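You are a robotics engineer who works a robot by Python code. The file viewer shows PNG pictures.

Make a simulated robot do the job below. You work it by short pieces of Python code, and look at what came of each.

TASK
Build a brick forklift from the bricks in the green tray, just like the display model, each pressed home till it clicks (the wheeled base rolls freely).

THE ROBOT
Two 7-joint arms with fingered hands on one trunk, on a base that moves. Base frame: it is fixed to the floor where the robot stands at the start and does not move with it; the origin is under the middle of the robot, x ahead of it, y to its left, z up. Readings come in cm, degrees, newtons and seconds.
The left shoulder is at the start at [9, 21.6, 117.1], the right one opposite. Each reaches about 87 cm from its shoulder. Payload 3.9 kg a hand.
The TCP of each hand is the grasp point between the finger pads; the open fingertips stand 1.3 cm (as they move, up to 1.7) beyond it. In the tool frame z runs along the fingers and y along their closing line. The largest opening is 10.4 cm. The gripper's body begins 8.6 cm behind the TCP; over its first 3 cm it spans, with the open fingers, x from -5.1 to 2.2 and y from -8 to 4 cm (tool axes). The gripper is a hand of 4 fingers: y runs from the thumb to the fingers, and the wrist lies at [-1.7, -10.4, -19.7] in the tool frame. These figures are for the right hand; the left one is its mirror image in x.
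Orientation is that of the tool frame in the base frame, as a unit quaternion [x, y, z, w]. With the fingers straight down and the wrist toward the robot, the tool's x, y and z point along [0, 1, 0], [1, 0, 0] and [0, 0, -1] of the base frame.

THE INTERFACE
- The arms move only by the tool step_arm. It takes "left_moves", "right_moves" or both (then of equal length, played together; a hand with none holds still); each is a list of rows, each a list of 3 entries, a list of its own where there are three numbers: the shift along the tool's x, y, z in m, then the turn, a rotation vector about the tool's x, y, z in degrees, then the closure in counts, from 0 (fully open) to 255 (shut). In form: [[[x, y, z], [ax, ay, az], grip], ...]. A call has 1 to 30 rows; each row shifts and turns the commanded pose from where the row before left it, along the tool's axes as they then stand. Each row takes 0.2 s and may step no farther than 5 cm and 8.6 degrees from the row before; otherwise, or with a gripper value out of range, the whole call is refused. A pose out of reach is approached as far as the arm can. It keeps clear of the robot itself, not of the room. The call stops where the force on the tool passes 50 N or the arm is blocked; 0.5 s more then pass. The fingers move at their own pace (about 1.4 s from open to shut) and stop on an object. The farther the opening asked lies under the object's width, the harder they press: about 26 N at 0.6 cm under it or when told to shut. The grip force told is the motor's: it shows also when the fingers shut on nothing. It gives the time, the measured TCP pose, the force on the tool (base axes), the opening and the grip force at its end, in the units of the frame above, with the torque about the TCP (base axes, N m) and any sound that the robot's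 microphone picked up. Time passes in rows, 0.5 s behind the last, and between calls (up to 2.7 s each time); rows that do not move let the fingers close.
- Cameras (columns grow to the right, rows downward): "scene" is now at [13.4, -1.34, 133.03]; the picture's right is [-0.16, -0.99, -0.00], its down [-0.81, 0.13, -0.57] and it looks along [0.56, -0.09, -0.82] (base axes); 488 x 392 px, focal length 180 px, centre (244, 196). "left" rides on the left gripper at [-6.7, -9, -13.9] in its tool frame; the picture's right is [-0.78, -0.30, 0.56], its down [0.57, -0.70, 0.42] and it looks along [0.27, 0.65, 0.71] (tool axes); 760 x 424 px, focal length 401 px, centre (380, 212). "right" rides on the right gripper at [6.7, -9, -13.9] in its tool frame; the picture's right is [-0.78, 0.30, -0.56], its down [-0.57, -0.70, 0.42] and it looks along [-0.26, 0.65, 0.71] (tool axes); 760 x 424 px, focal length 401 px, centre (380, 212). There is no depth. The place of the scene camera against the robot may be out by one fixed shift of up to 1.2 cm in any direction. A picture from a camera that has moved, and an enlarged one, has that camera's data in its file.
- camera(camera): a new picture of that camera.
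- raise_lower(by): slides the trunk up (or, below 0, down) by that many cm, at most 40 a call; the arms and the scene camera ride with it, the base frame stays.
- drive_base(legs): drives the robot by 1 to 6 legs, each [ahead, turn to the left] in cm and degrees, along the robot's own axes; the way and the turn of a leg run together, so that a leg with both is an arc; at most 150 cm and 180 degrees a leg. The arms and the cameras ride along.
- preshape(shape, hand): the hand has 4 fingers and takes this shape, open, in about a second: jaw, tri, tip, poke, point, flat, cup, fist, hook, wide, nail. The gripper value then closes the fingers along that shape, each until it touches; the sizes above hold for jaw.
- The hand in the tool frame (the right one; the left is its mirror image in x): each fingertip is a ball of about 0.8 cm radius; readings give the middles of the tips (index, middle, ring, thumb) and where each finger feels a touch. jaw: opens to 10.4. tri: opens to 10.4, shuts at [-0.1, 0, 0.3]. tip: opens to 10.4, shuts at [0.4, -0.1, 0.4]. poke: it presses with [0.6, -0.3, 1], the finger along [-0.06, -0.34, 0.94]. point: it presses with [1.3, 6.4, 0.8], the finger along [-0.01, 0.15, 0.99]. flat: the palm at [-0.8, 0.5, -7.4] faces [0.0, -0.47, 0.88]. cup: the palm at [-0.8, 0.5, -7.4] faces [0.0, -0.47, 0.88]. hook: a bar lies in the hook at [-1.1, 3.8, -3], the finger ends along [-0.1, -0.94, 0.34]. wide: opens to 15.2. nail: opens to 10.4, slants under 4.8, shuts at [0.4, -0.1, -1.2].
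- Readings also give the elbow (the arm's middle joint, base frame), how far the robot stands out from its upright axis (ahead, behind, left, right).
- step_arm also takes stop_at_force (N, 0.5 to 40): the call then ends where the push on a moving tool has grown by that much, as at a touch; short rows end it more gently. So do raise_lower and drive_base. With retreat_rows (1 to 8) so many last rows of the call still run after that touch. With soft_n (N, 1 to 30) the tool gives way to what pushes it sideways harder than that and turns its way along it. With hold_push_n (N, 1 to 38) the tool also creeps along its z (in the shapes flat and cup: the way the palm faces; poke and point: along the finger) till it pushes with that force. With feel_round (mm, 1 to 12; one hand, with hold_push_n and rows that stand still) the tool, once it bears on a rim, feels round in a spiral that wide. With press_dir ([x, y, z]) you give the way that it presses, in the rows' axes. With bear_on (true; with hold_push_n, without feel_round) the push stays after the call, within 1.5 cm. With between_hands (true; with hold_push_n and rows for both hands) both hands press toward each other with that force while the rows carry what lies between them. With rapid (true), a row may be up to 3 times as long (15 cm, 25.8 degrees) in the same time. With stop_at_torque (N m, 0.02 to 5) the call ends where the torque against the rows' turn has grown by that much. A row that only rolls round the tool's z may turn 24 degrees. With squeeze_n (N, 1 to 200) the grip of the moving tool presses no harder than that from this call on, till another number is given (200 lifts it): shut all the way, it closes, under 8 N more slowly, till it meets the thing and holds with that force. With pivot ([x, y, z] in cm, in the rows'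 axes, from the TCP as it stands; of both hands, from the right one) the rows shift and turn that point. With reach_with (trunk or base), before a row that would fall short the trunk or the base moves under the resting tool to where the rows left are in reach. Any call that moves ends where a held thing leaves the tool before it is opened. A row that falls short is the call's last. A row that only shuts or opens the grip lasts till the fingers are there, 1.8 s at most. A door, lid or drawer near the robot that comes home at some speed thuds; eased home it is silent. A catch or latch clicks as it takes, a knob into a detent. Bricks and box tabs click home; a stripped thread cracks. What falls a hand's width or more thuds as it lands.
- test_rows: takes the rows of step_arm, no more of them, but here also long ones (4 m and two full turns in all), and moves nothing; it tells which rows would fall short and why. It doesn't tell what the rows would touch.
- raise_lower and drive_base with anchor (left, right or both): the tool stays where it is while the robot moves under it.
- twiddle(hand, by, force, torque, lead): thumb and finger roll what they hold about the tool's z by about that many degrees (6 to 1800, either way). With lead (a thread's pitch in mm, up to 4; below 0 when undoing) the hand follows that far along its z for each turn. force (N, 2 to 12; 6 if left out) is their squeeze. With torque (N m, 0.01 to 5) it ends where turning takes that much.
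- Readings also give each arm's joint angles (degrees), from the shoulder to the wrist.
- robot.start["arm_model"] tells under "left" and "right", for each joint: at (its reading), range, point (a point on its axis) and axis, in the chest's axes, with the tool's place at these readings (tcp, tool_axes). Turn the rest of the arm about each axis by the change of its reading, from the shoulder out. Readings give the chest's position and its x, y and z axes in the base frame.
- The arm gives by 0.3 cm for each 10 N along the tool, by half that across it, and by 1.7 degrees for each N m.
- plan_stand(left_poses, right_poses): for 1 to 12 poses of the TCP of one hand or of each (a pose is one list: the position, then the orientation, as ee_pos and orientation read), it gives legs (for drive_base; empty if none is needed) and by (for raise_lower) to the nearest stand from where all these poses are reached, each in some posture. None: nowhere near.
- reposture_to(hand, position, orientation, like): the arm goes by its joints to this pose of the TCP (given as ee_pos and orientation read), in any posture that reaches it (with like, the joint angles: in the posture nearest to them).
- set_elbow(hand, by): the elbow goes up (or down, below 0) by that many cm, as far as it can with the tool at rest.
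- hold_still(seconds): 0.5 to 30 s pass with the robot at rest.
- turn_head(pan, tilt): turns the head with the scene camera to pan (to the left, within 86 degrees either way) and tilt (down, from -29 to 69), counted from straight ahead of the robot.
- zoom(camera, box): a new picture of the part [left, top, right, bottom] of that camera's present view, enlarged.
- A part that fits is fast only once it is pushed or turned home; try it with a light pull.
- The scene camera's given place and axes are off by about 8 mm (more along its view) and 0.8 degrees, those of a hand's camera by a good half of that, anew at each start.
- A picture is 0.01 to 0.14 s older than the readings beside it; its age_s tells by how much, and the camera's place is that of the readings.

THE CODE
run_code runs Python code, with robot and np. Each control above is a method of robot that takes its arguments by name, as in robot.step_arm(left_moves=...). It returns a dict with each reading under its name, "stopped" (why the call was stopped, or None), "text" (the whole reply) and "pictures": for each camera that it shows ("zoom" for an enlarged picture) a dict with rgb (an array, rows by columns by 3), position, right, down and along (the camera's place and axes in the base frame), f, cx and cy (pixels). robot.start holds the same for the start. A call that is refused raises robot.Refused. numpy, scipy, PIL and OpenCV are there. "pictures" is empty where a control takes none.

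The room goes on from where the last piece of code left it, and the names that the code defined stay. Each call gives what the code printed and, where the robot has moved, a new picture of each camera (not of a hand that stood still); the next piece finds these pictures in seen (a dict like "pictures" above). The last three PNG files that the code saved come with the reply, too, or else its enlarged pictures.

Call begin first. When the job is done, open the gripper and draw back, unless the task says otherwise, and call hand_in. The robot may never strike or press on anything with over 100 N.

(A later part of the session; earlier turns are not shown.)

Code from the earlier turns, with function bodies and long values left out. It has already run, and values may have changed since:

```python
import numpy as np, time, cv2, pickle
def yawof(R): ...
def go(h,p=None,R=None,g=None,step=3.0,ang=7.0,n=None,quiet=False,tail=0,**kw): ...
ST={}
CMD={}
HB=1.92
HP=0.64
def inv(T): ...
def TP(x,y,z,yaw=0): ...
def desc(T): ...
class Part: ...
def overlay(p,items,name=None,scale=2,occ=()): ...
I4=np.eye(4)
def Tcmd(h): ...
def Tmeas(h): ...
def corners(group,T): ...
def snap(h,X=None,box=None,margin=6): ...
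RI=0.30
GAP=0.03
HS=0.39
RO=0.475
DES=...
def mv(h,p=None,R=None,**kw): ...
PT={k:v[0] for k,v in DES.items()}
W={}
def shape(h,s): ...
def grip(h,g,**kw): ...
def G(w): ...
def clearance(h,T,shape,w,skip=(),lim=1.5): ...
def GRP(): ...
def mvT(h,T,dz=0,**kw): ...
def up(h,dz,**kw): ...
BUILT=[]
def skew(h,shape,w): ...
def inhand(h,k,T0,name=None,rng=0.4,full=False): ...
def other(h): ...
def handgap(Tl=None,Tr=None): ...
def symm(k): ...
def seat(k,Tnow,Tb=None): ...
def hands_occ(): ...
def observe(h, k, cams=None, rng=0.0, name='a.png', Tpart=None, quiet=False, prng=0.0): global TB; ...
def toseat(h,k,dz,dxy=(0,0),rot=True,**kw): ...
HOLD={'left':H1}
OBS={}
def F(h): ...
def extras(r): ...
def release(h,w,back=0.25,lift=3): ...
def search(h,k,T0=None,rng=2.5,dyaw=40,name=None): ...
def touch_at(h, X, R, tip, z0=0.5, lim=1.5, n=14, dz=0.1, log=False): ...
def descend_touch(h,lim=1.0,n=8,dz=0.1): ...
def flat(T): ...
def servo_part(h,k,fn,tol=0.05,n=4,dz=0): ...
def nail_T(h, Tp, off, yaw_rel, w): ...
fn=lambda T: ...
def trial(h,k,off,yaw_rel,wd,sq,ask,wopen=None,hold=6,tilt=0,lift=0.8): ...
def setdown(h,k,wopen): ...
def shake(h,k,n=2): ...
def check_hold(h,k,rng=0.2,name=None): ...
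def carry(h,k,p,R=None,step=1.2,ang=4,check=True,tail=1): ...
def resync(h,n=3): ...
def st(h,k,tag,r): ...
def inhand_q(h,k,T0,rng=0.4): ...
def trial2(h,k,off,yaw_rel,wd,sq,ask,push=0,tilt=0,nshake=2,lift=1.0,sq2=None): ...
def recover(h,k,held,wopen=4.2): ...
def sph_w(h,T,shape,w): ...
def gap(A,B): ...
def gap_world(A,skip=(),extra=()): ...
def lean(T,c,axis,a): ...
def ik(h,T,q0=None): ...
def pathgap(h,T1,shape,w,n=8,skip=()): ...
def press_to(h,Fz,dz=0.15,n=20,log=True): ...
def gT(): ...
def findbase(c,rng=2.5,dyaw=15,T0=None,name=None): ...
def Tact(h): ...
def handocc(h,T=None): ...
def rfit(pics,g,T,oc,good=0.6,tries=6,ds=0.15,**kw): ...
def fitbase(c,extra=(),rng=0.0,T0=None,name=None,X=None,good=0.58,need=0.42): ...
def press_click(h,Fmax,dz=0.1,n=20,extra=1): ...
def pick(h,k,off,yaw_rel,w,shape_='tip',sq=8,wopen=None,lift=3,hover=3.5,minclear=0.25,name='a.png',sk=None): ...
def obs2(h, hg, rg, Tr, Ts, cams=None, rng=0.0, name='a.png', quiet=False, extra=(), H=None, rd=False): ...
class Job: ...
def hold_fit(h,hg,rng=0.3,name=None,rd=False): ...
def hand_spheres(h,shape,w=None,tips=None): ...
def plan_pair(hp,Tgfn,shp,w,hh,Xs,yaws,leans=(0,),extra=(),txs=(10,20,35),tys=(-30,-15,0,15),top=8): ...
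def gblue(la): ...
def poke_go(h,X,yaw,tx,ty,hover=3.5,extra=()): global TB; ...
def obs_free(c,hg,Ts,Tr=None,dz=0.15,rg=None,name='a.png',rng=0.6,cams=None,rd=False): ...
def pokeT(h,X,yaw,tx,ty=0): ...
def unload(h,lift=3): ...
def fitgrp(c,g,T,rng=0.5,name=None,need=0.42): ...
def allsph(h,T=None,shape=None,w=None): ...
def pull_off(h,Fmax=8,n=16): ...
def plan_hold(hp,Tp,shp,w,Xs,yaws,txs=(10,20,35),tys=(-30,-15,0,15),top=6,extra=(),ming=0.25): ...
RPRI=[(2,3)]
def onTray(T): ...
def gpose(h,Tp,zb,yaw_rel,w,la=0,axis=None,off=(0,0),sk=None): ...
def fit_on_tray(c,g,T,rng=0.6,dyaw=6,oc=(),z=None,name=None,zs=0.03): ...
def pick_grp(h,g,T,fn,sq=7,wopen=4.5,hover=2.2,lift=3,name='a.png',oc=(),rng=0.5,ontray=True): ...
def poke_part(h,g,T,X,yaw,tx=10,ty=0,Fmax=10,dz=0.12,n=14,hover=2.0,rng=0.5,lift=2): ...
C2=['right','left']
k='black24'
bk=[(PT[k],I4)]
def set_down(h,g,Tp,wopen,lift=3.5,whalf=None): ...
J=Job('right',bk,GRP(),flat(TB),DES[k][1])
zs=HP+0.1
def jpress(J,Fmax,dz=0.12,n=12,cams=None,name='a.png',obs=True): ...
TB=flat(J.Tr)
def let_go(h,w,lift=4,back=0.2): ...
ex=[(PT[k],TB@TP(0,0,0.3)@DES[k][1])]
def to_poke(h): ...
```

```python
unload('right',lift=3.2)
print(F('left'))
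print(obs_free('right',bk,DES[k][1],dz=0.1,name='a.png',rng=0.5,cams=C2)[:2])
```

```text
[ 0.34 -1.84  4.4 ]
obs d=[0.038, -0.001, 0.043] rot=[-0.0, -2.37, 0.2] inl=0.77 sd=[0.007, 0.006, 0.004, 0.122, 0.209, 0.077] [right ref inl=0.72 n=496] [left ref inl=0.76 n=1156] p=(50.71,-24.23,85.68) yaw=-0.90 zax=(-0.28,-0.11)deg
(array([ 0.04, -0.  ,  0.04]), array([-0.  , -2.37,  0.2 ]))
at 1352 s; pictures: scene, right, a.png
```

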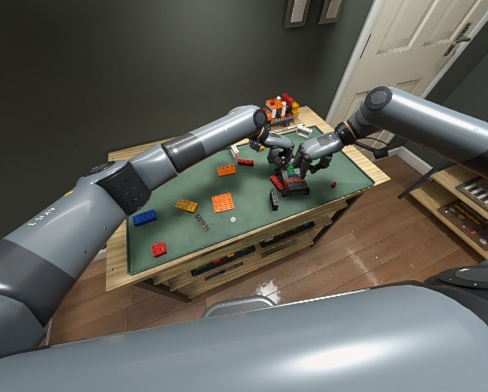

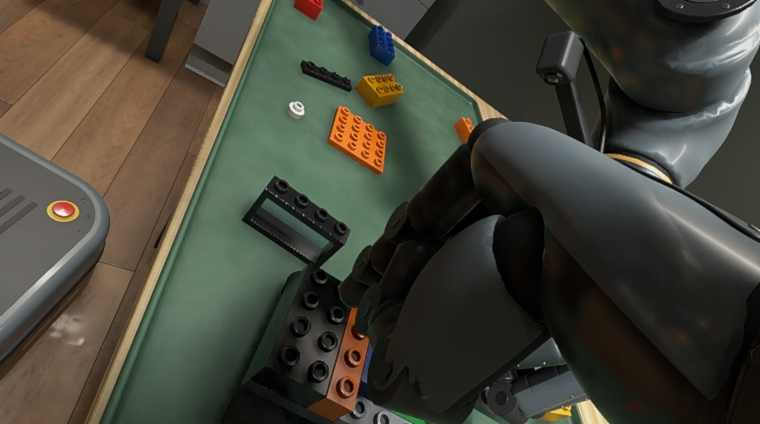

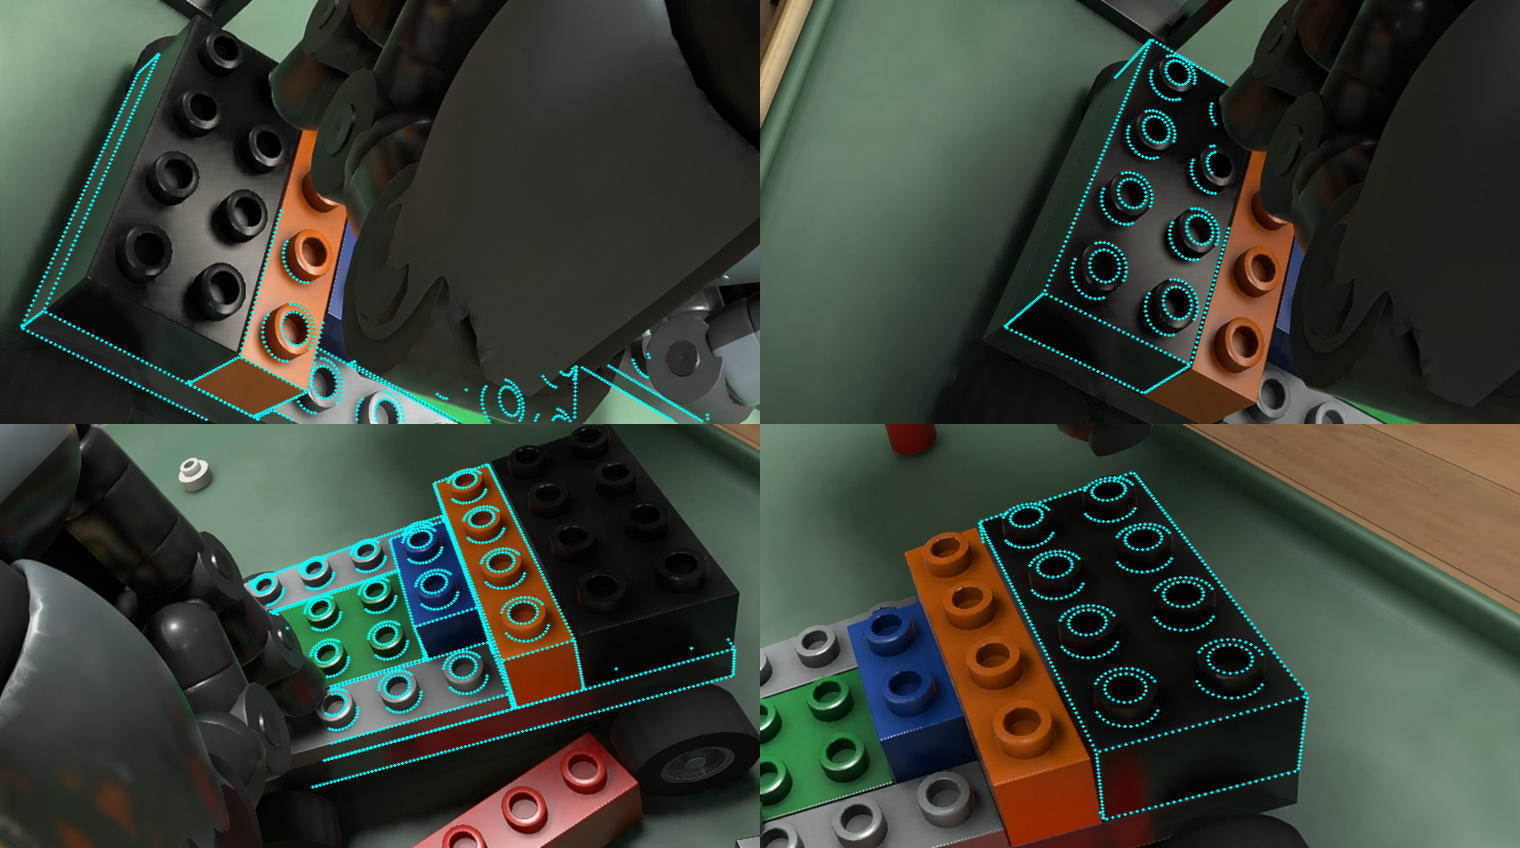

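```python
TB=flat(OBS['Tr'])
Tr=poke_go('right',(-3.95,0,HB+0.3),88,10,0,hover=2.0,extra=ex)
r=press_click('right',24,dz=0.2,n=16);print(F('left'))
unload('right',lift=3.2)
print(obs_free('right',bk,DES[k][1],dz=0.0,name='a.png',rng=0.5,cams=C2)[:2])
```

```text
path [3.9  2.28]
p=(50.74,-24.22,85.85) yaw=-0.86 zax=(-0.24,-0.13)deg 0.77
path [3.5  0.73]
Fz [-0.1, 0.1, 1.2, 3.7, 5.7, 7.5, 11.6, 13.4] last F [-0.08 -2.96 13.38] M [-0.04, 0.07, 0.0] [(6, {'heard': 'click'})]
[ 0.61 -0.49  6.33]
obs d=[0.056, 0.006, 0.011] rot=[0.18, -0.46, 0.16] inl=0.74 sd=[0.007, 0.006, 0.004, 0.121, 0.213, 0.079] [right ref inl=0.8 n=622] [left ref inl=0.77 n=1168] p=(50.59,-24.33,85.67) yaw=-0.87 zax=(-0.19,-0.09)deg
(array([0.06, 0.01, 0.01]), array([ 0.18, -0.46,  0.16]))
at 1365 s; pictures: scene, right, a.png
```

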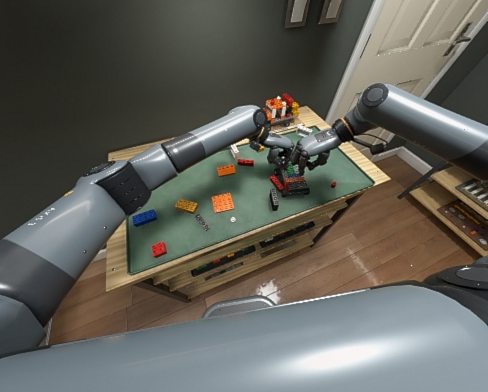

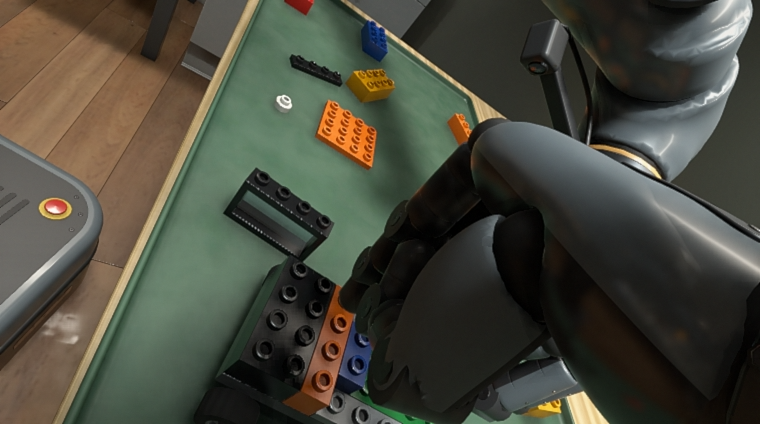

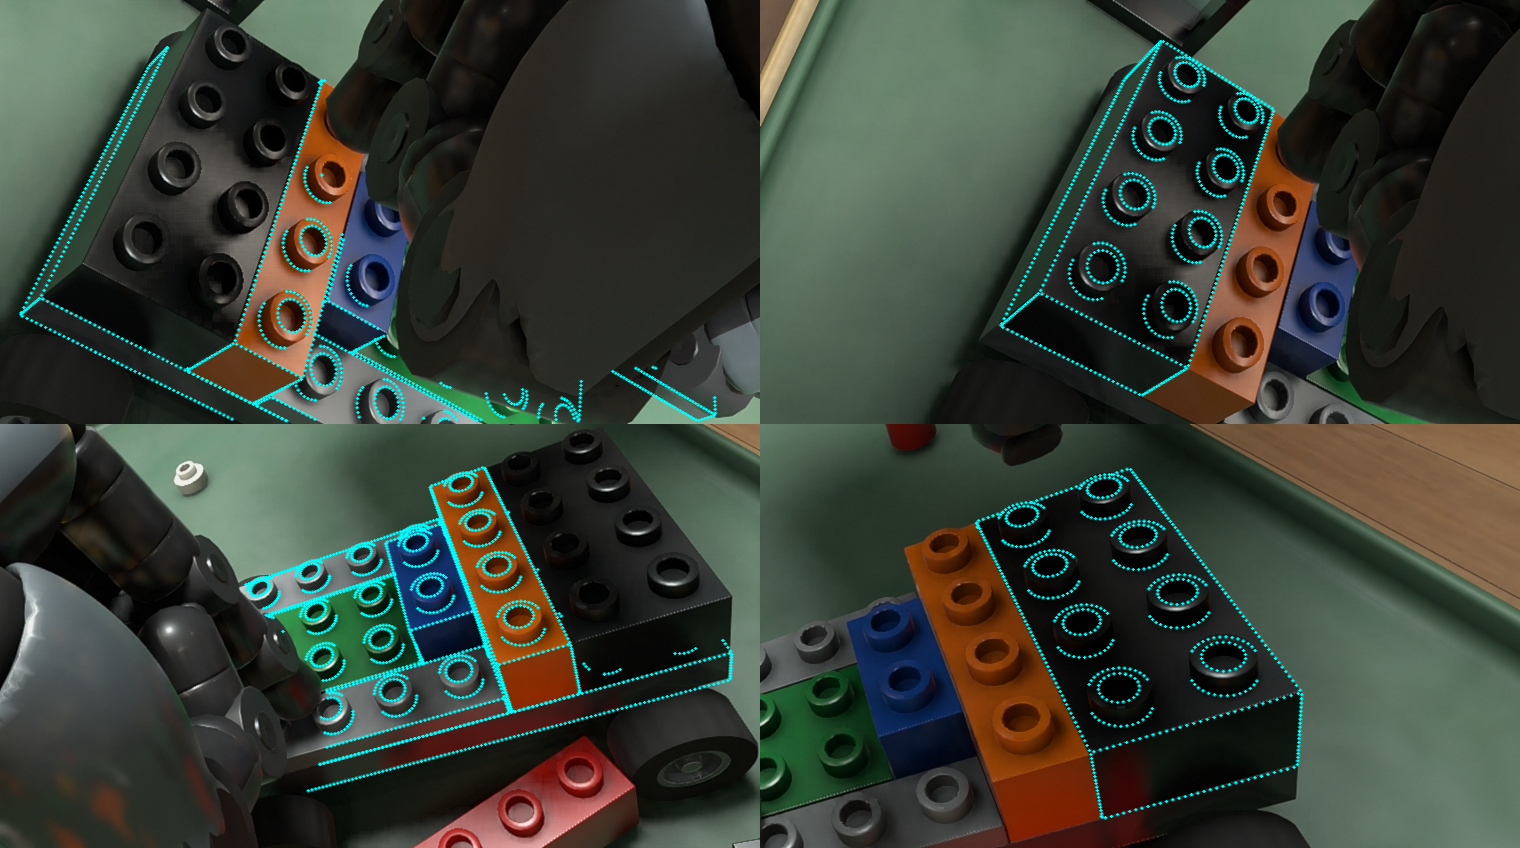

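```python
BUILT.append('black24');TB=flat(OBS['Tr'])
go('right',CMD['right'][0]+[3,-14,3],quiet=True)
unload('left',lift=2)
go('left',CMD['left'][0]+[0,6,5],quiet=True)
k='slope';sl=[(PT[k],I4)]
shape('left','tip');grip('left',G(7.6),quiet=True)
fn=lambda T:gpose('left',T,1.15,0,6.34,off=(0,0.3))
Tg=fn(W[k]);print(yawof(Tg[:3,:3]),clearance('left',Tg,'tip',7.6))
mv('left',[*Tg[:2,3],92],Tg[:3,:3],quiet=True);resync('left')
pick_grp('left',sl,W[k],fn,sq=8,wopen=7.6,hover=3.0,rng=0.8,lift=9)
W.pop(k)
J=Job('left',sl,GRP(),flat(TB),DES[k][1],syms=(0,))
T=J.target(0);print(np.round(T[:3,3],1),yawof(T[:3,:3]),clearance('left',T,'tip',6,skip=(k,)),ik('left',T)[1:])
plan_hold('left',T,'tip',6,[(3.2,-1.6,zs)],range(50,101,10),top=3)
```

```text
-74.94849645306554 {'slope': 0.59, 'redB': 0.91, 'tray': 0.32}
resync left [-0.04 -0.07  0.  ] [ 0.11  0.02 -0.1 ]
tray fit p=(59.59,-1.96,82.41) yaw=-82.80 zax=(-0.00,-0.00)deg 0.74 454
tray fit p=(59.56,-2.03,82.45) yaw=-82.87 zax=(-0.00,-0.00)deg 0.66 475
closed w 6.03 gf 8.0 [ 0.19 -0.05  0.01] [[-1.02, 3.7, 0.4], [0.02, -3.72, 0.28]]
hold p=(59.63,-2.33,83.41) yaw=-84.08 zax=(2.46,1.94)deg tool [-0.82  0.22  1.54] 0.62 w 6.11
[ 46.5 -24.   89.2] -81.77186471400226 {'orangeA': 0.95, 'black24': 0.27, 'tray': 5.46} (0.0004334658061282545, 39.43180918704637)
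(2.92, 1.07, (3.2, -1.6, 0.74), 50, 10, 15) 41
(3.47, 1.07, (3.2, -1.6, 0.74), 60, 10, 15) 43
(3.76, 1.07, (3.2, -1.6, 0.74), 70, 10, 15) 37
at 1385 s; pictures: scene, right, left, a.png
```

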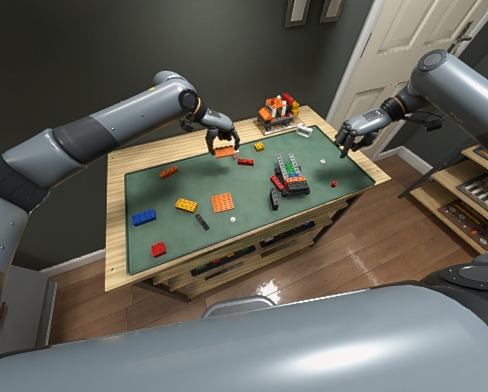

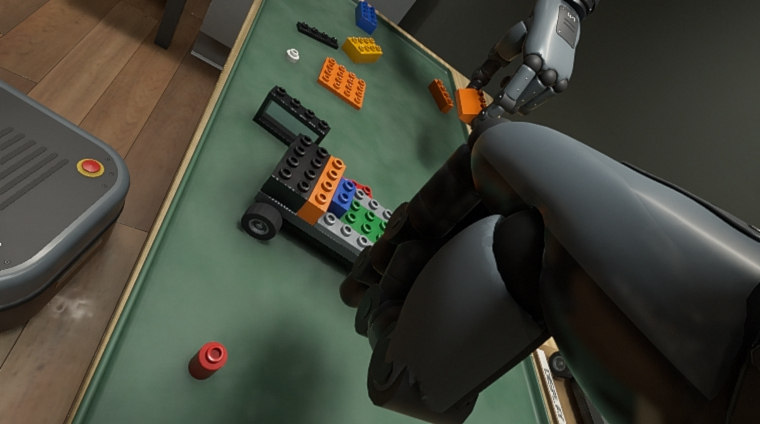

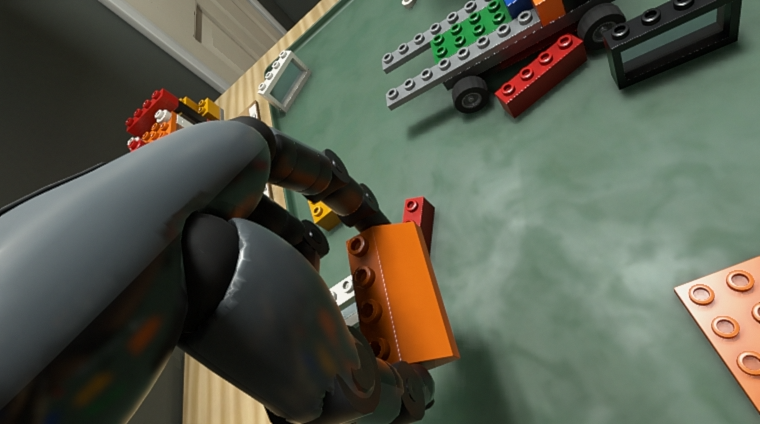

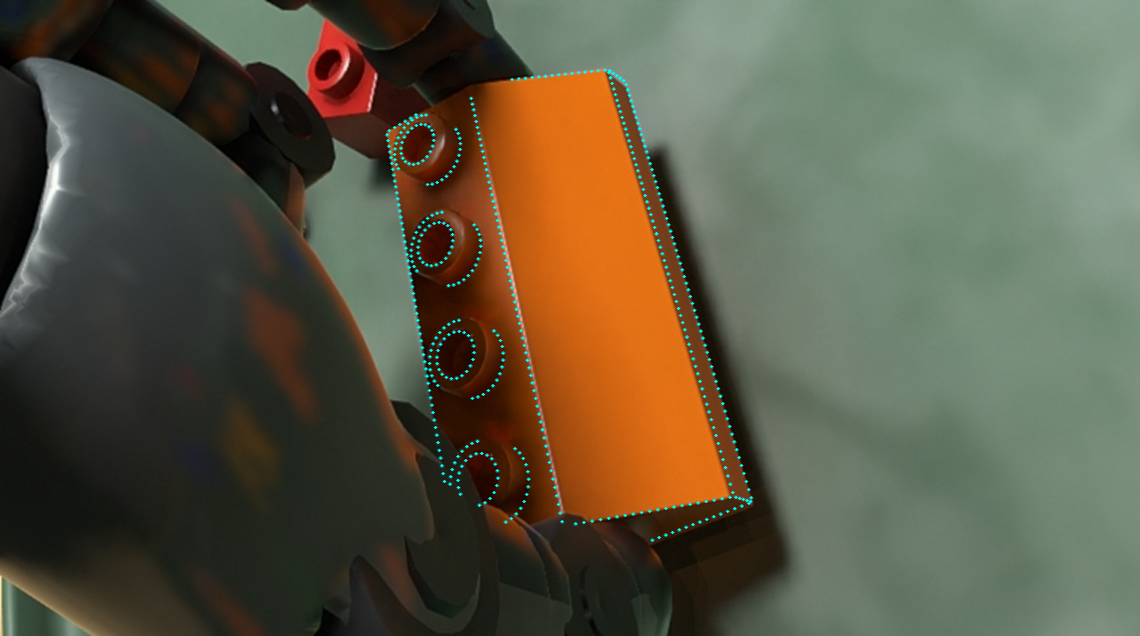

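```python
T0=Tcmd('left')@HOLD['left'];q=snap('left',corners(sl,T0),margin=8);oc=[handocc('left')]
for SLIP in (0.2,0.26,0.3,0.34,0.38,0.42,0.48):
    T,inf=rfit([q],sl,T0,oc,good=0.95,tries=3,ds=0.1);print(SLIP,desc(T),inf['inl'],inf['rms'])
SLIP=0.34
```

```text
0.2 p=(59.44,-2.21,91.65) yaw=-83.38 zax=(4.17,0.76)deg 0.62 0.0116
0.26 p=(59.37,-2.16,91.74) yaw=-83.02 zax=(4.70,0.23)deg 0.63 0.0119
0.3 p=(59.67,-2.36,91.35) yaw=-83.99 zax=(2.23,1.55)deg 0.61 0.0105
0.34 p=(59.68,-2.40,91.35) yaw=-84.51 zax=(2.32,2.70)deg 0.64 0.0113
0.38 p=(59.68,-2.39,91.34) yaw=-84.47 zax=(2.34,2.62)deg 0.63 0.0105
0.42 p=(59.67,-2.38,91.34) yaw=-84.39 zax=(2.37,2.46)deg 0.62 0.0103
0.48 p=(59.67,-2.36,91.35) yaw=-84.32 zax=(2.33,2.27)deg 0.62 0.01
at 1385 s; pictures: 1802_zoom.png
```

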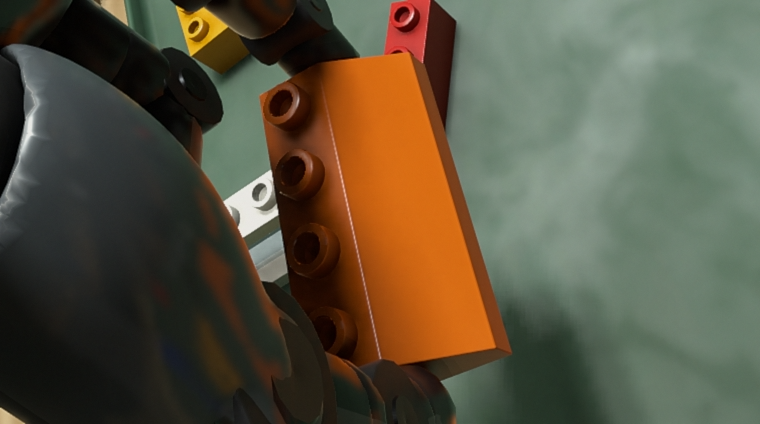

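```python
SCR=0.0
def segs(s):
    a,b,h=s.a,s.b,s.h;E=[]
    if s.kind=='round': return E
    prof=[(-b,0),(b,0),(b,h),(-b,h)] if s.kind!='slope' else [(-b,0),(b,0),(b,h),(SCR,h),(-b,SLIP)]
    for i,(y,z) in enumerate(prof):
        y2,z2=prof[(i+1)%len(prof)]
        E.append(((-a,y,z),(a,y,z)))
        for x in(-a,a): E.append(((x,y,z),(x,y2,z2)))
    return E
Part.segs=segs
res=[]
for SCR in(-0.12,-0.06,0,0.06):
  for SLIP in (0.26,0.34,0.42,0.5):
    T,inf=rfit([q],sl,T0,oc,good=0.95,tries=3,ds=0.1);res.append((inf['inl'],SCR,SLIP,T));print(SCR,SLIP,desc(T),inf['inl'],inf['rms'])
b=max(res,key=lambda r:r[0]);SCR,SLIP=b[1],b[2]
overlay(q,[(sl,b[3])],'a.png',scale=2,occ=oc);print(GAP,PT['slope'].a,PT['slope'].b,RO,RI,HS)
```

```text
-0.12 0.26 p=(59.68,-2.34,91.37) yaw=-83.95 zax=(1.10,1.39)deg 0.53 0.0094
-0.12 0.34 p=(59.59,-2.34,91.38) yaw=-84.12 zax=(7.94,2.55)deg 0.54 0.0084
-0.12 0.42 p=(59.59,-2.32,91.38) yaw=-83.95 zax=(7.91,2.19)deg 0.54 0.0085
-0.12 0.5 p=(59.57,-2.28,91.41) yaw=-83.79 zax=(7.83,1.82)deg 0.69 0.008
-0.06 0.26 p=(59.67,-2.35,91.36) yaw=-84.00 zax=(1.75,1.43)deg 0.63 0.0099
-0.06 0.34 p=(59.68,-2.38,91.36) yaw=-84.33 zax=(1.76,2.13)deg 0.62 0.0096
-0.06 0.42 p=(59.67,-2.36,91.36) yaw=-84.28 zax=(1.74,1.97)deg 0.64 0.0096
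-0.06 0.5 p=(59.67,-2.34,91.36) yaw=-84.23 zax=(1.70,1.84)deg 0.63 0.0091
0 0.26 p=(59.37,-2.16,91.74) yaw=-83.02 zax=(4.70,0.23)deg 0.63 0.0119
0 0.34 p=(59.68,-2.40,91.35) yaw=-84.51 zax=(2.32,2.70)deg 0.64 0.0113
0 0.42 p=(59.67,-2.38,91.34) yaw=-84.39 zax=(2.37,2.46)deg 0.62 0.0103
0 0.5 p=(59.67,-2.36,91.35) yaw=-84.30 zax=(2.33,2.22)deg 0.62 0.0097
0.06 0.26 p=(59.44,-2.15,91.67) yaw=-82.72 zax=(1.77,-0.56)deg 0.6 0.0102
0.06 0.34 p=(59.66,-2.26,91.44) yaw=-83.44 zax=(-0.53,0.17)deg 0.64 0.01
0.06 0.42 p=(59.66,-2.26,91.44) yaw=-83.47 zax=(-0.54,0.22)deg 0.63 0.0095
0.06 0.5 p=(59.66,-2.26,91.43) yaw=-83.49 zax=(-0.49,0.28)deg 0.64 0.0096
0.03 3.1700000000000004 1.57 0.475 0.30000000000000004 0.39
at 1385 s; pictures: a.png
```

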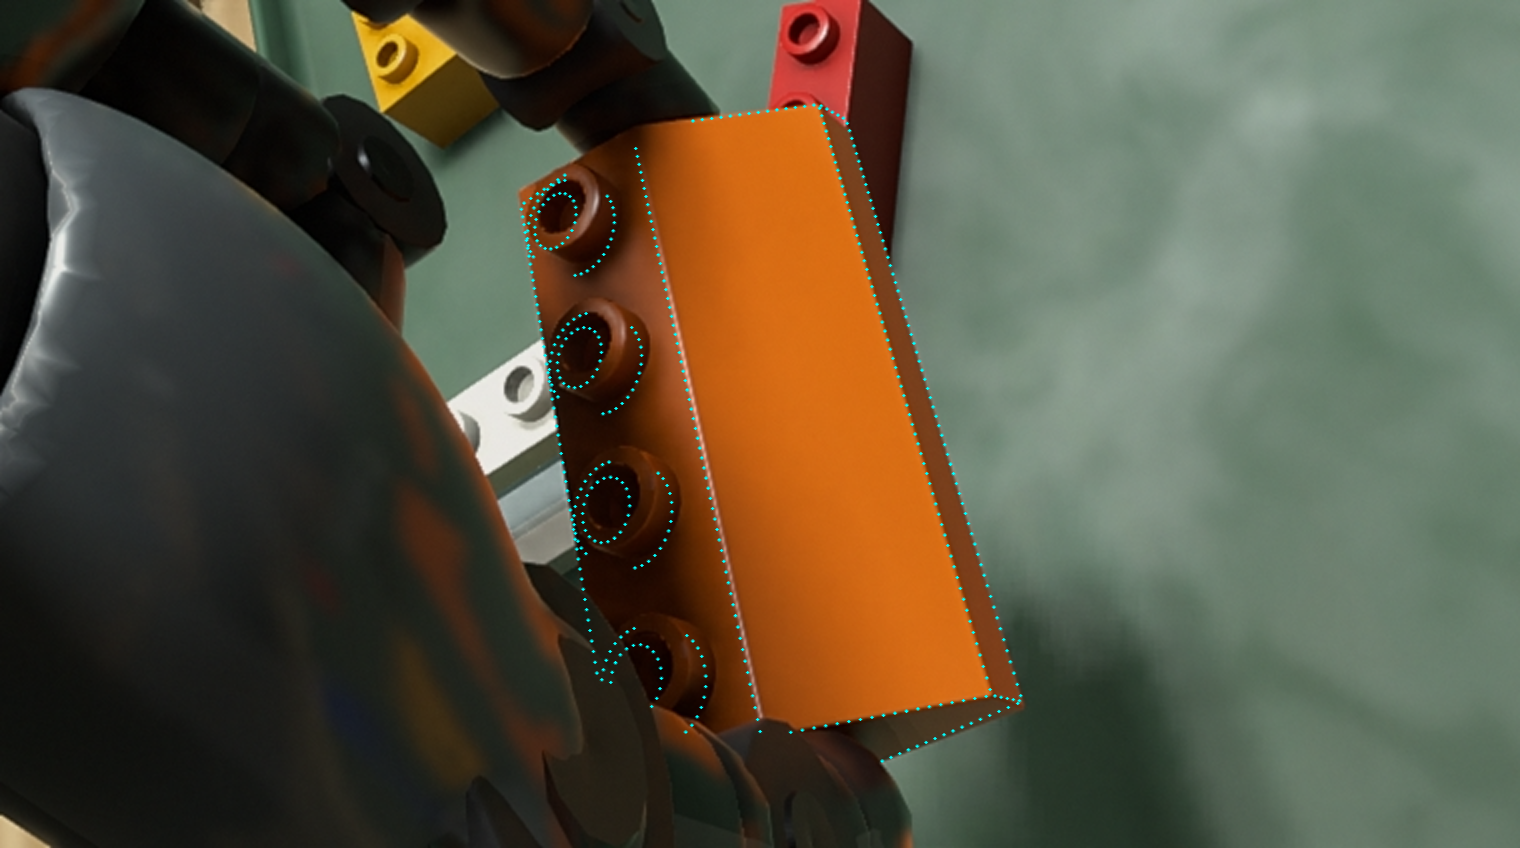

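```python
res=[]
Ts0=TP(59.6,-2.22,91.48,-83.0)
for SCR in(-0.03,0,0.03,0.06):
  for SLIP in (0.42,0.5,0.56,0.62):
    T,inf=rfit([q],sl,Ts0,oc,good=0.95,tries=4,ds=0.1,prior=(1,1,1,1,1,2));res.append((inf['inl'],SCR,SLIP,T));print(SCR,SLIP,desc(T),inf['inl'],inf['rms'])
b=max(res,key=lambda r:r[0]);SCR,SLIP=b[1],b[2]
overlay(q,[(sl,b[3])],'a.png',scale=2,occ=oc)
```

```text
-0.03 0.42 p=(59.65,-2.26,91.45) yaw=-83.59 zax=(0.17,0.42)deg 0.66 0.0094
-0.03 0.5 p=(59.66,-2.28,91.42) yaw=-83.64 zax=(0.33,0.56)deg 0.67 0.0099
-0.03 0.56 p=(59.66,-2.28,91.42) yaw=-83.68 zax=(0.30,0.64)deg 0.68 0.01
-0.03 0.62 p=(59.67,-2.29,91.41) yaw=-83.83 zax=(0.33,0.90)deg 0.81 0.0102
0 0.42 p=(59.65,-2.26,91.44) yaw=-83.60 zax=(0.07,0.26)deg 0.62 0.012
0 0.5 p=(59.66,-2.32,91.39) yaw=-84.03 zax=(1.40,1.24)deg 0.65 0.0118
0 0.56 p=(59.67,-2.33,91.36) yaw=-84.14 zax=(1.97,1.73)deg 0.74 0.0114
0 0.62 p=(59.64,-2.29,91.42) yaw=-83.87 zax=(1.63,1.21)deg 0.77 0.0105
0.03 0.42 p=(59.67,-2.31,91.39) yaw=-83.69 zax=(0.83,0.89)deg 0.66 0.0091
0.03 0.5 p=(59.64,-2.27,91.42) yaw=-83.38 zax=(1.05,0.22)deg 0.66 0.0109
0.03 0.56 p=(59.66,-2.29,91.41) yaw=-83.74 zax=(0.59,0.88)deg 0.66 0.0093
0.03 0.62 p=(59.67,-2.30,91.39) yaw=-83.85 zax=(0.67,1.13)deg 0.79 0.0091
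0.06 0.42 p=(59.65,-2.26,91.44) yaw=-83.44 zax=(-0.43,0.17)deg 0.64 0.0098
0.06 0.5 p=(59.64,-2.24,91.45) yaw=-83.23 zax=(-0.05,-0.40)deg 0.66 0.0116
0.06 0.56 p=(59.64,-2.24,91.45) yaw=-83.27 zax=(-0.02,-0.32)deg 0.66 0.0115
0.06 0.62 p=(59.66,-2.27,91.42) yaw=-83.69 zax=(-0.16,0.48)deg 0.8 0.0124
at 1385 s; pictures: a.png
```

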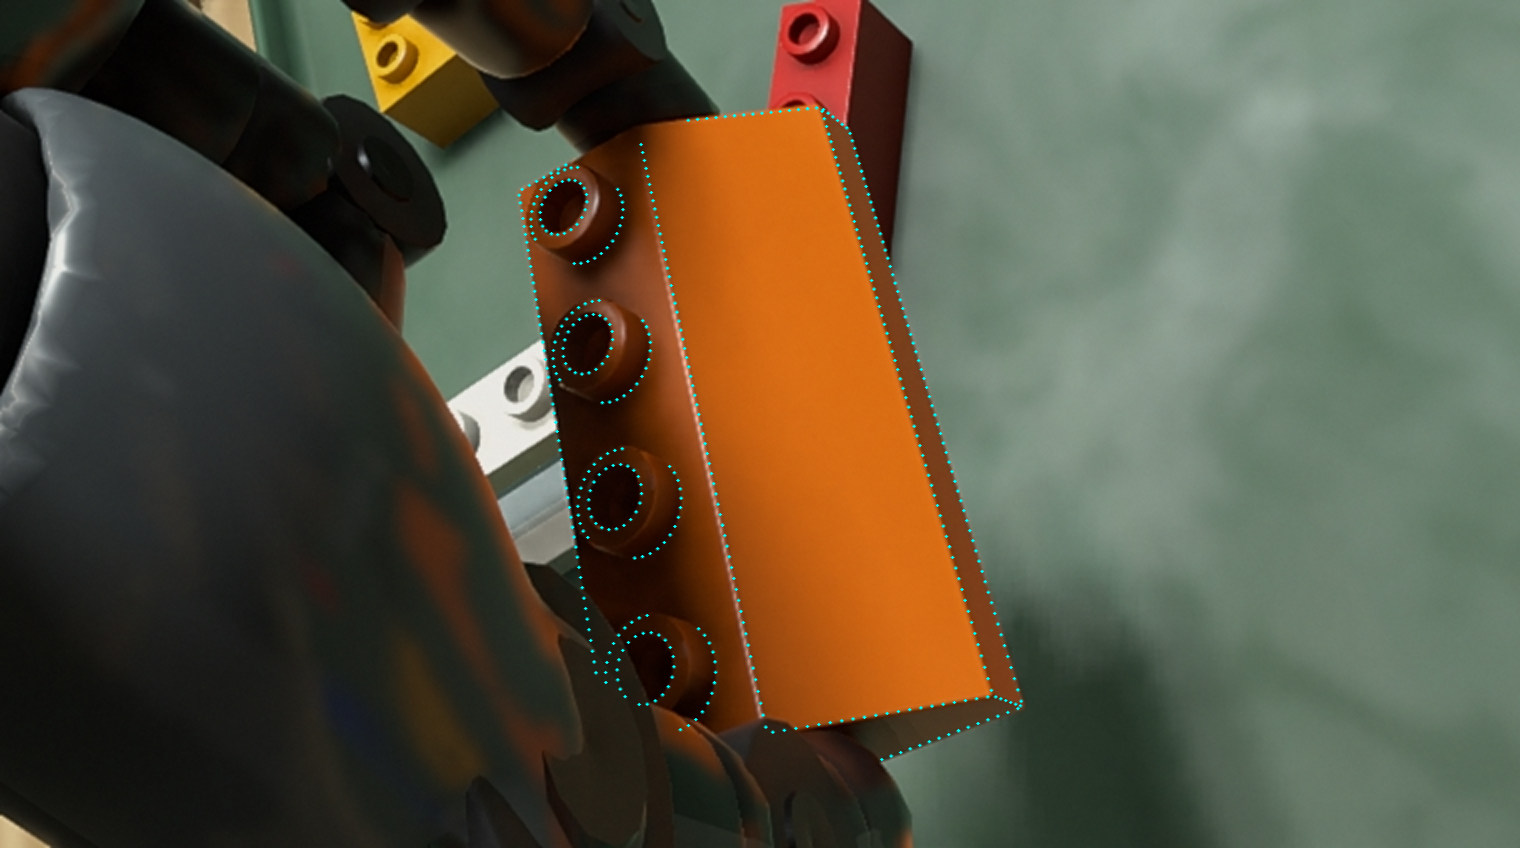

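```python
SLIP=0.64;SCR=0.0
HOLD['left']=inv(Tcmd('left'))@b[3];hold_fit('left',sl,rng=0.1)
Tr=poke_go('right',(3.2,-1.6,HP+0.1),72,10,15,hover=3.0)
press_to('right',6,dz=0.15,n=16)
J.Tr=flat(Tr)
T=J.target(3.0,(-0.2,0));print(pathgap('left',T,'tip',6),T[2,3],CMD['left'][0])
mv('left',[*(T[:2,3]+[0,12]),CMD['left'][0][2]+1],T[:3,:3],step=2.5,ang=6,quiet=True)
print(pathgap('left',T,'tip',6))
mv('left',[*T[:2,3],CMD['left'][0][2]],T[:3,:3],step=2.5,ang=6,quiet=True)
J.to(2.5,(-0.2,0));resync('left')
hold_fit('left',sl)
C2=['left','right']
J.obs(rng=0.8,cams=C2,name='a.png');print(handgap(),F('right'))
```

```text
hold p=(59.67,-2.31,91.39) yaw=-83.93 zax=(0.83,1.24)deg tool [-0.78  0.21  1.56] 0.72 w 6.11
path [17.01  2.84]
p=(50.59,-24.20,85.72) yaw=-1.07 zax=(-0.21,-0.11)deg 0.75
path [16.79 -0.02]
[[0.2, -0.3, 0.1], [-0.1, -0.1, -0.6], [0.1, -0.1, 0.4], [-0.2, 0.8, 1.8], [-0.1, 1.3, 2.6], [0.0, 2.0, 3.9], [0.2, 4.1, 5.9], [0.4, 5.1, 7.8]]
[3.52 3.06] 92.21572784795212 [60.37 -1.91 92.95]
[4.5  3.06]
resync left [-0.19  0.01 -0.13] [-0.13 -0.11 -0.02]
hold p=(45.37,-24.07,90.46) yaw=-90.92 zax=(0.32,0.04)deg tool [-0.8   0.18  1.51] 0.7 w 6.08
obs d=[-0.383, 0.359, 2.893] rot=[0.34, -1.71, 1.37] inl=0.58 sd=[0.006, 0.008, 0.007, 0.192, 0.233, 0.1] [left ref inl=0.72 n=443] [right ref inl=0.74 n=1488] p=(50.54,-24.56,85.64) yaw=-2.07 zax=(0.32,-0.20)deg
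4.6 [0.23 6.77 7.34]
at 1406 s; pictures: scene, right, left, a.png
```

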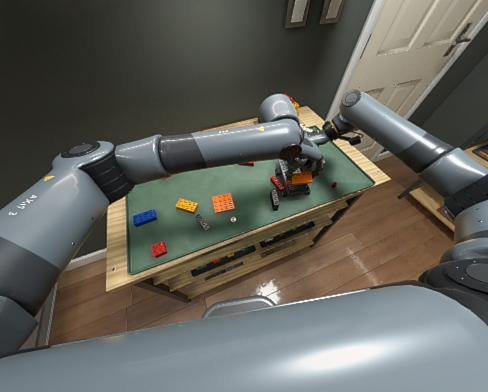

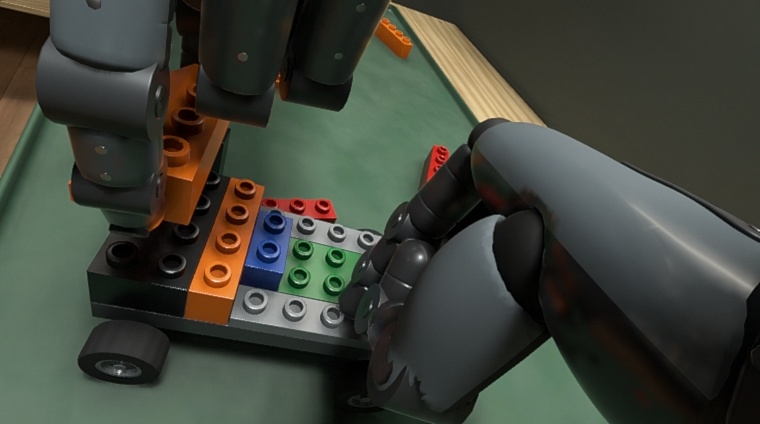

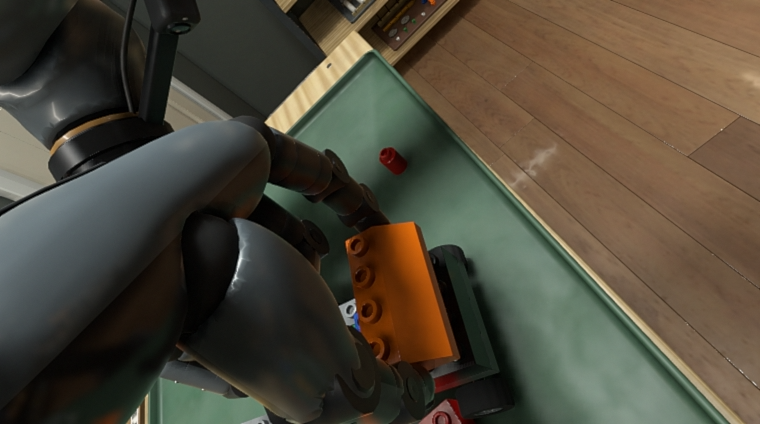

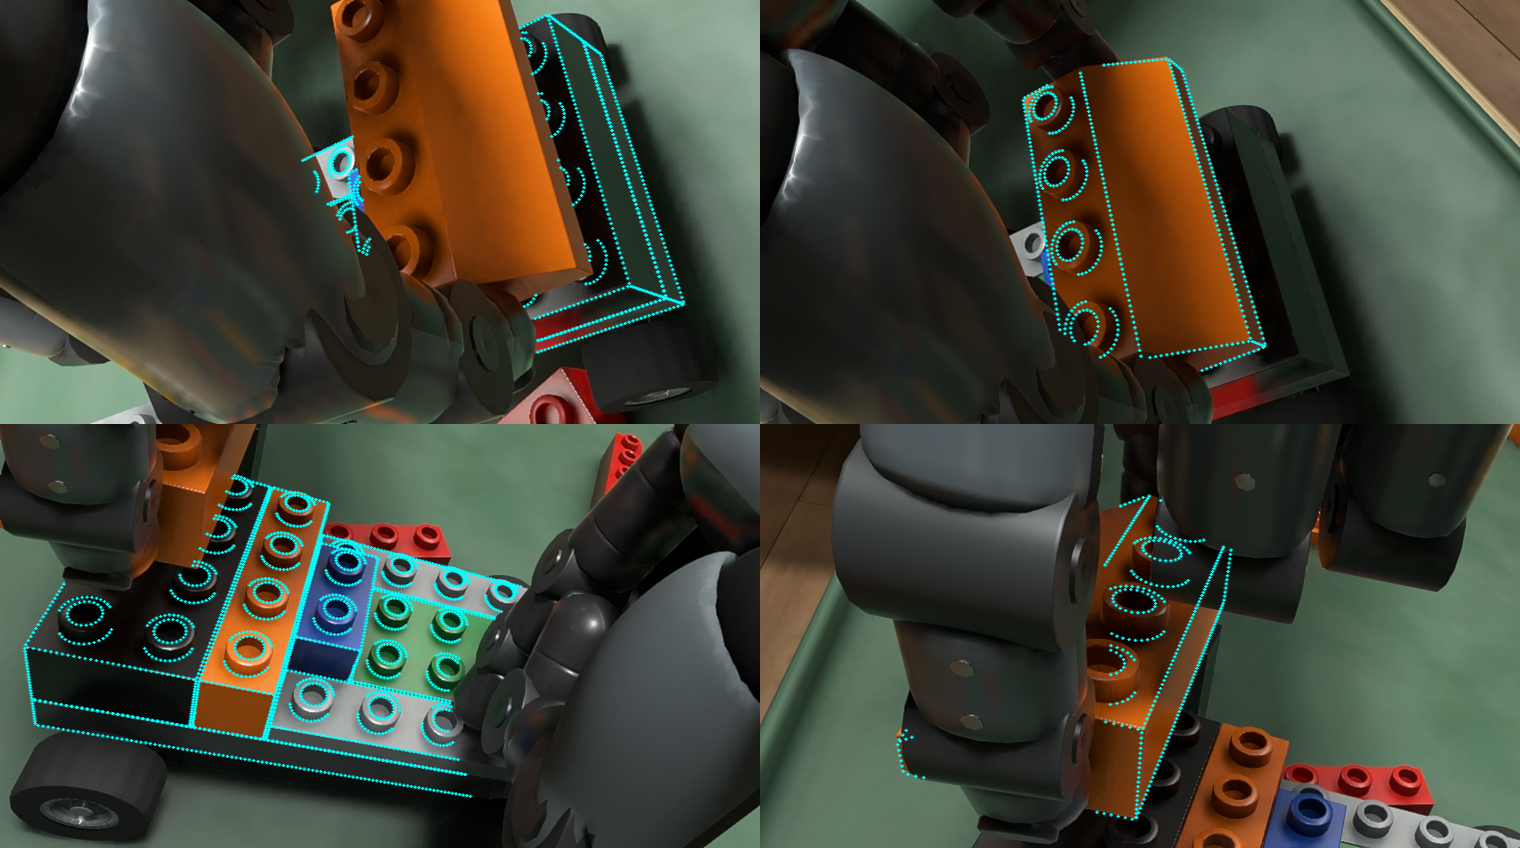

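```python
def relax(h,lim=1.2,n=5,k=0.04,Fz=None):
    for i in range(n):
        go(h,tail=3,quiet=True) if i==0 else None
        f=F(h);d=np.zeros(3)
        if np.hypot(*f[:2])>lim: d[:2]=np.clip(f[:2]*k,-0.2,0.2)
        if Fz is not None and abs(f[2]-Fz)>1.5: d[2]=np.clip((f[2]-Fz)*0.05,-0.25,0.25)
        if not d.any(): break
        go(h,CMD[h][0]+d,tail=3,quiet=True)
    print('relax',h,F(h))
relax('right',Fz=7)
J.obs(cams=C2,rng=0.3)
J.to(1.2);J.obs(cams=C2,name='a.png')
```

```text
relax right [0.1  2.77 6.78]
obs d=[-0.44, 0.224, 2.965] rot=[0.78, -1.78, 1.51] inl=0.57 sd=[0.006, 0.008, 0.006, 0.178, 0.233, 0.099] [left ref inl=0.66 n=437] [right ref inl=0.74 n=1496] p=(50.60,-24.49,85.58) yaw=-2.28 zax=(0.32,0.32)deg
obs d=[0.449, -0.173, 0.307] rot=[0.62, -5.28, 0.26] inl=0.58 sd=[0.011, 0.012, 0.01, 0.27, 0.352, 0.173] [left ref inl=0.56 n=409] [right ref inl=0.75 n=1346] p=(49.81,-24.48,85.82) yaw=-3.04 zax=(7.93,1.37)deg
at 1414 s; pictures: scene, right, left, a.png
```

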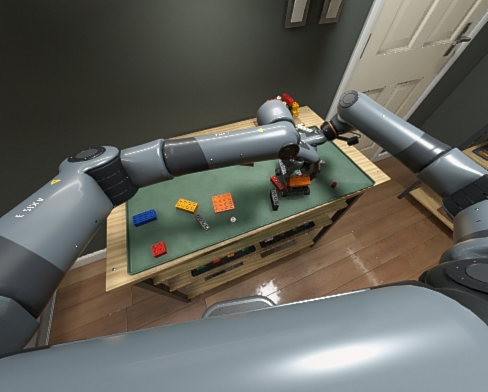

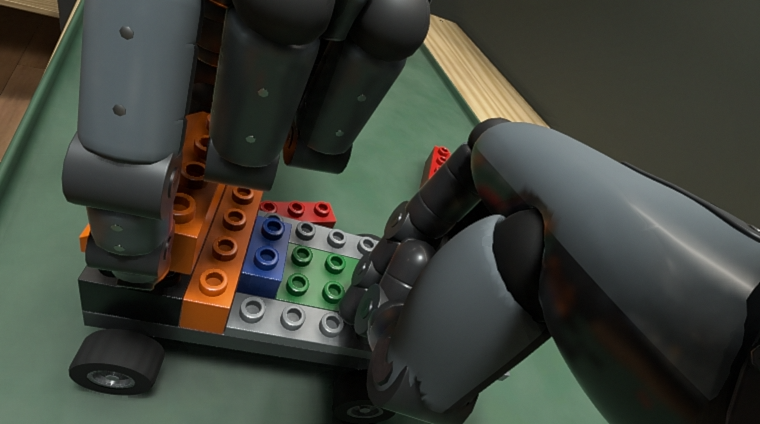

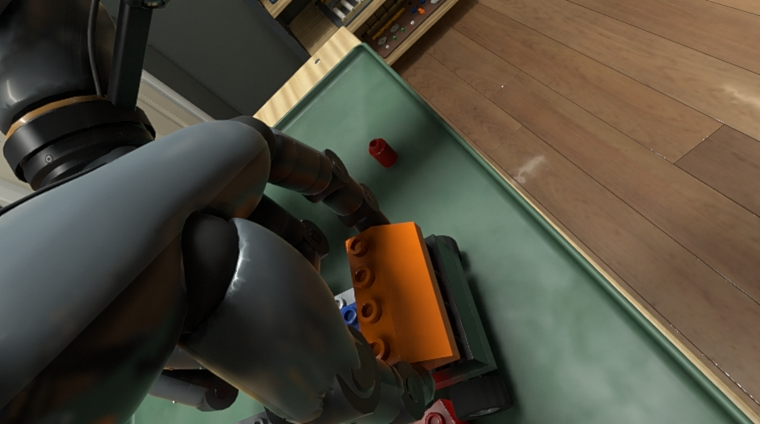

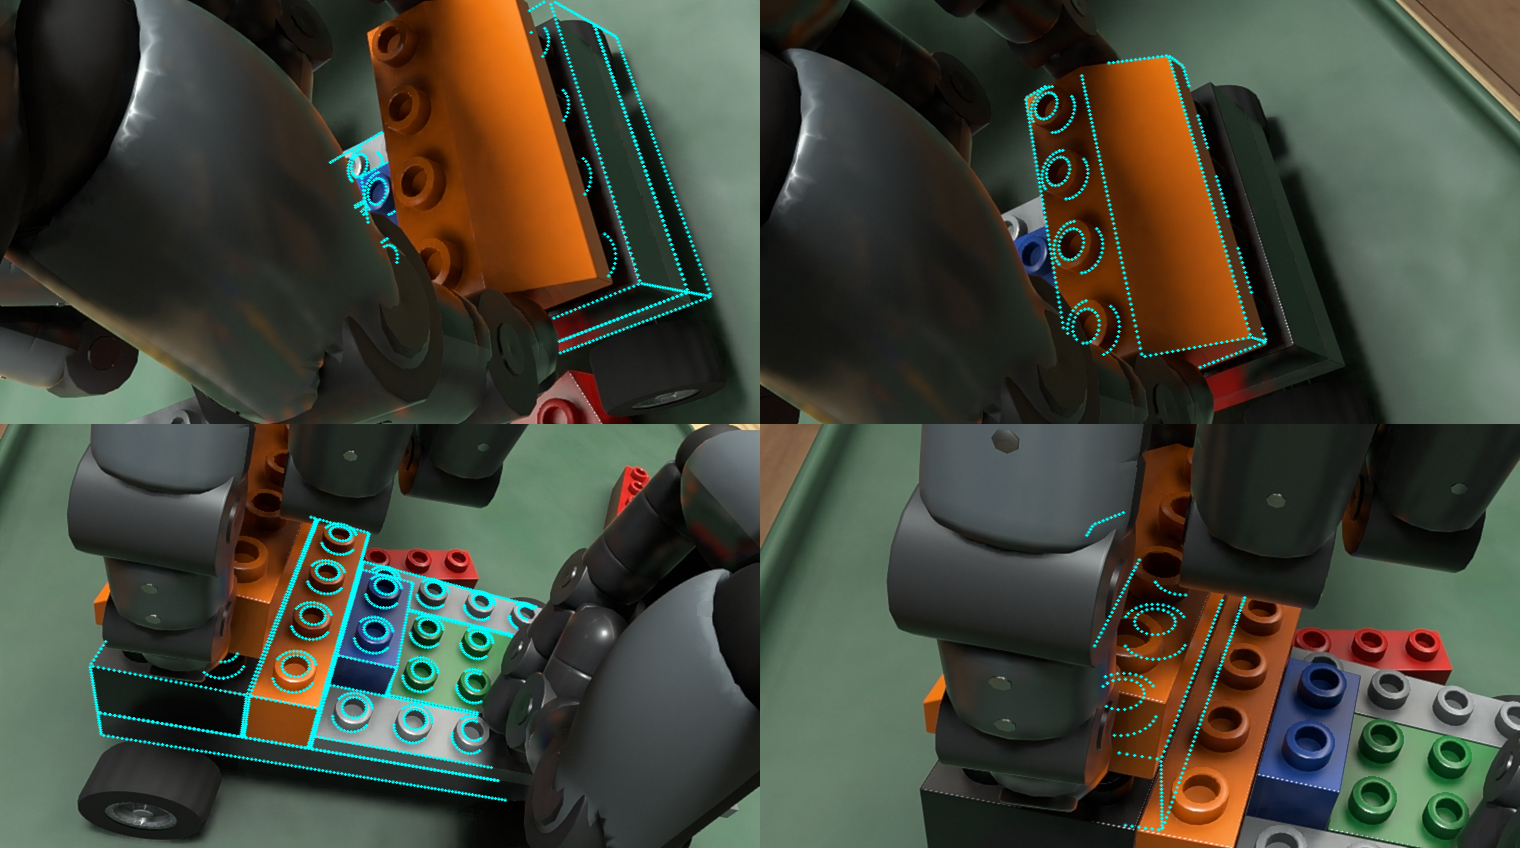

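```python
RPRI[0]=(1,1,0.3,0.2,0.2,3)
J.Tr=TP(50.58,-24.5,85.6,-2.2)
hold_fit('left',sl,rng=0.2)
J.obs(cams=C2,rng=0.3,name='a.png')
```

```text
hold p=(45.79,-24.34,88.67) yaw=-92.55 zax=(2.44,0.87)deg tool [-0.8   0.19  1.53] 0.72 w 6.08
obs d=[0.119, 0.166, 1.227] rot=[-0.63, 0.75, 0.25] inl=0.73 sd=[0.007, 0.01, 0.008, 0.226, 0.235, 0.106] [left ref inl=0.74 n=402] [right ref inl=0.76 n=1344] p=(50.47,-24.67,85.55) yaw=-2.44 zax=(0.12,0.00)deg
at 1414 s; pictures: a.png
```

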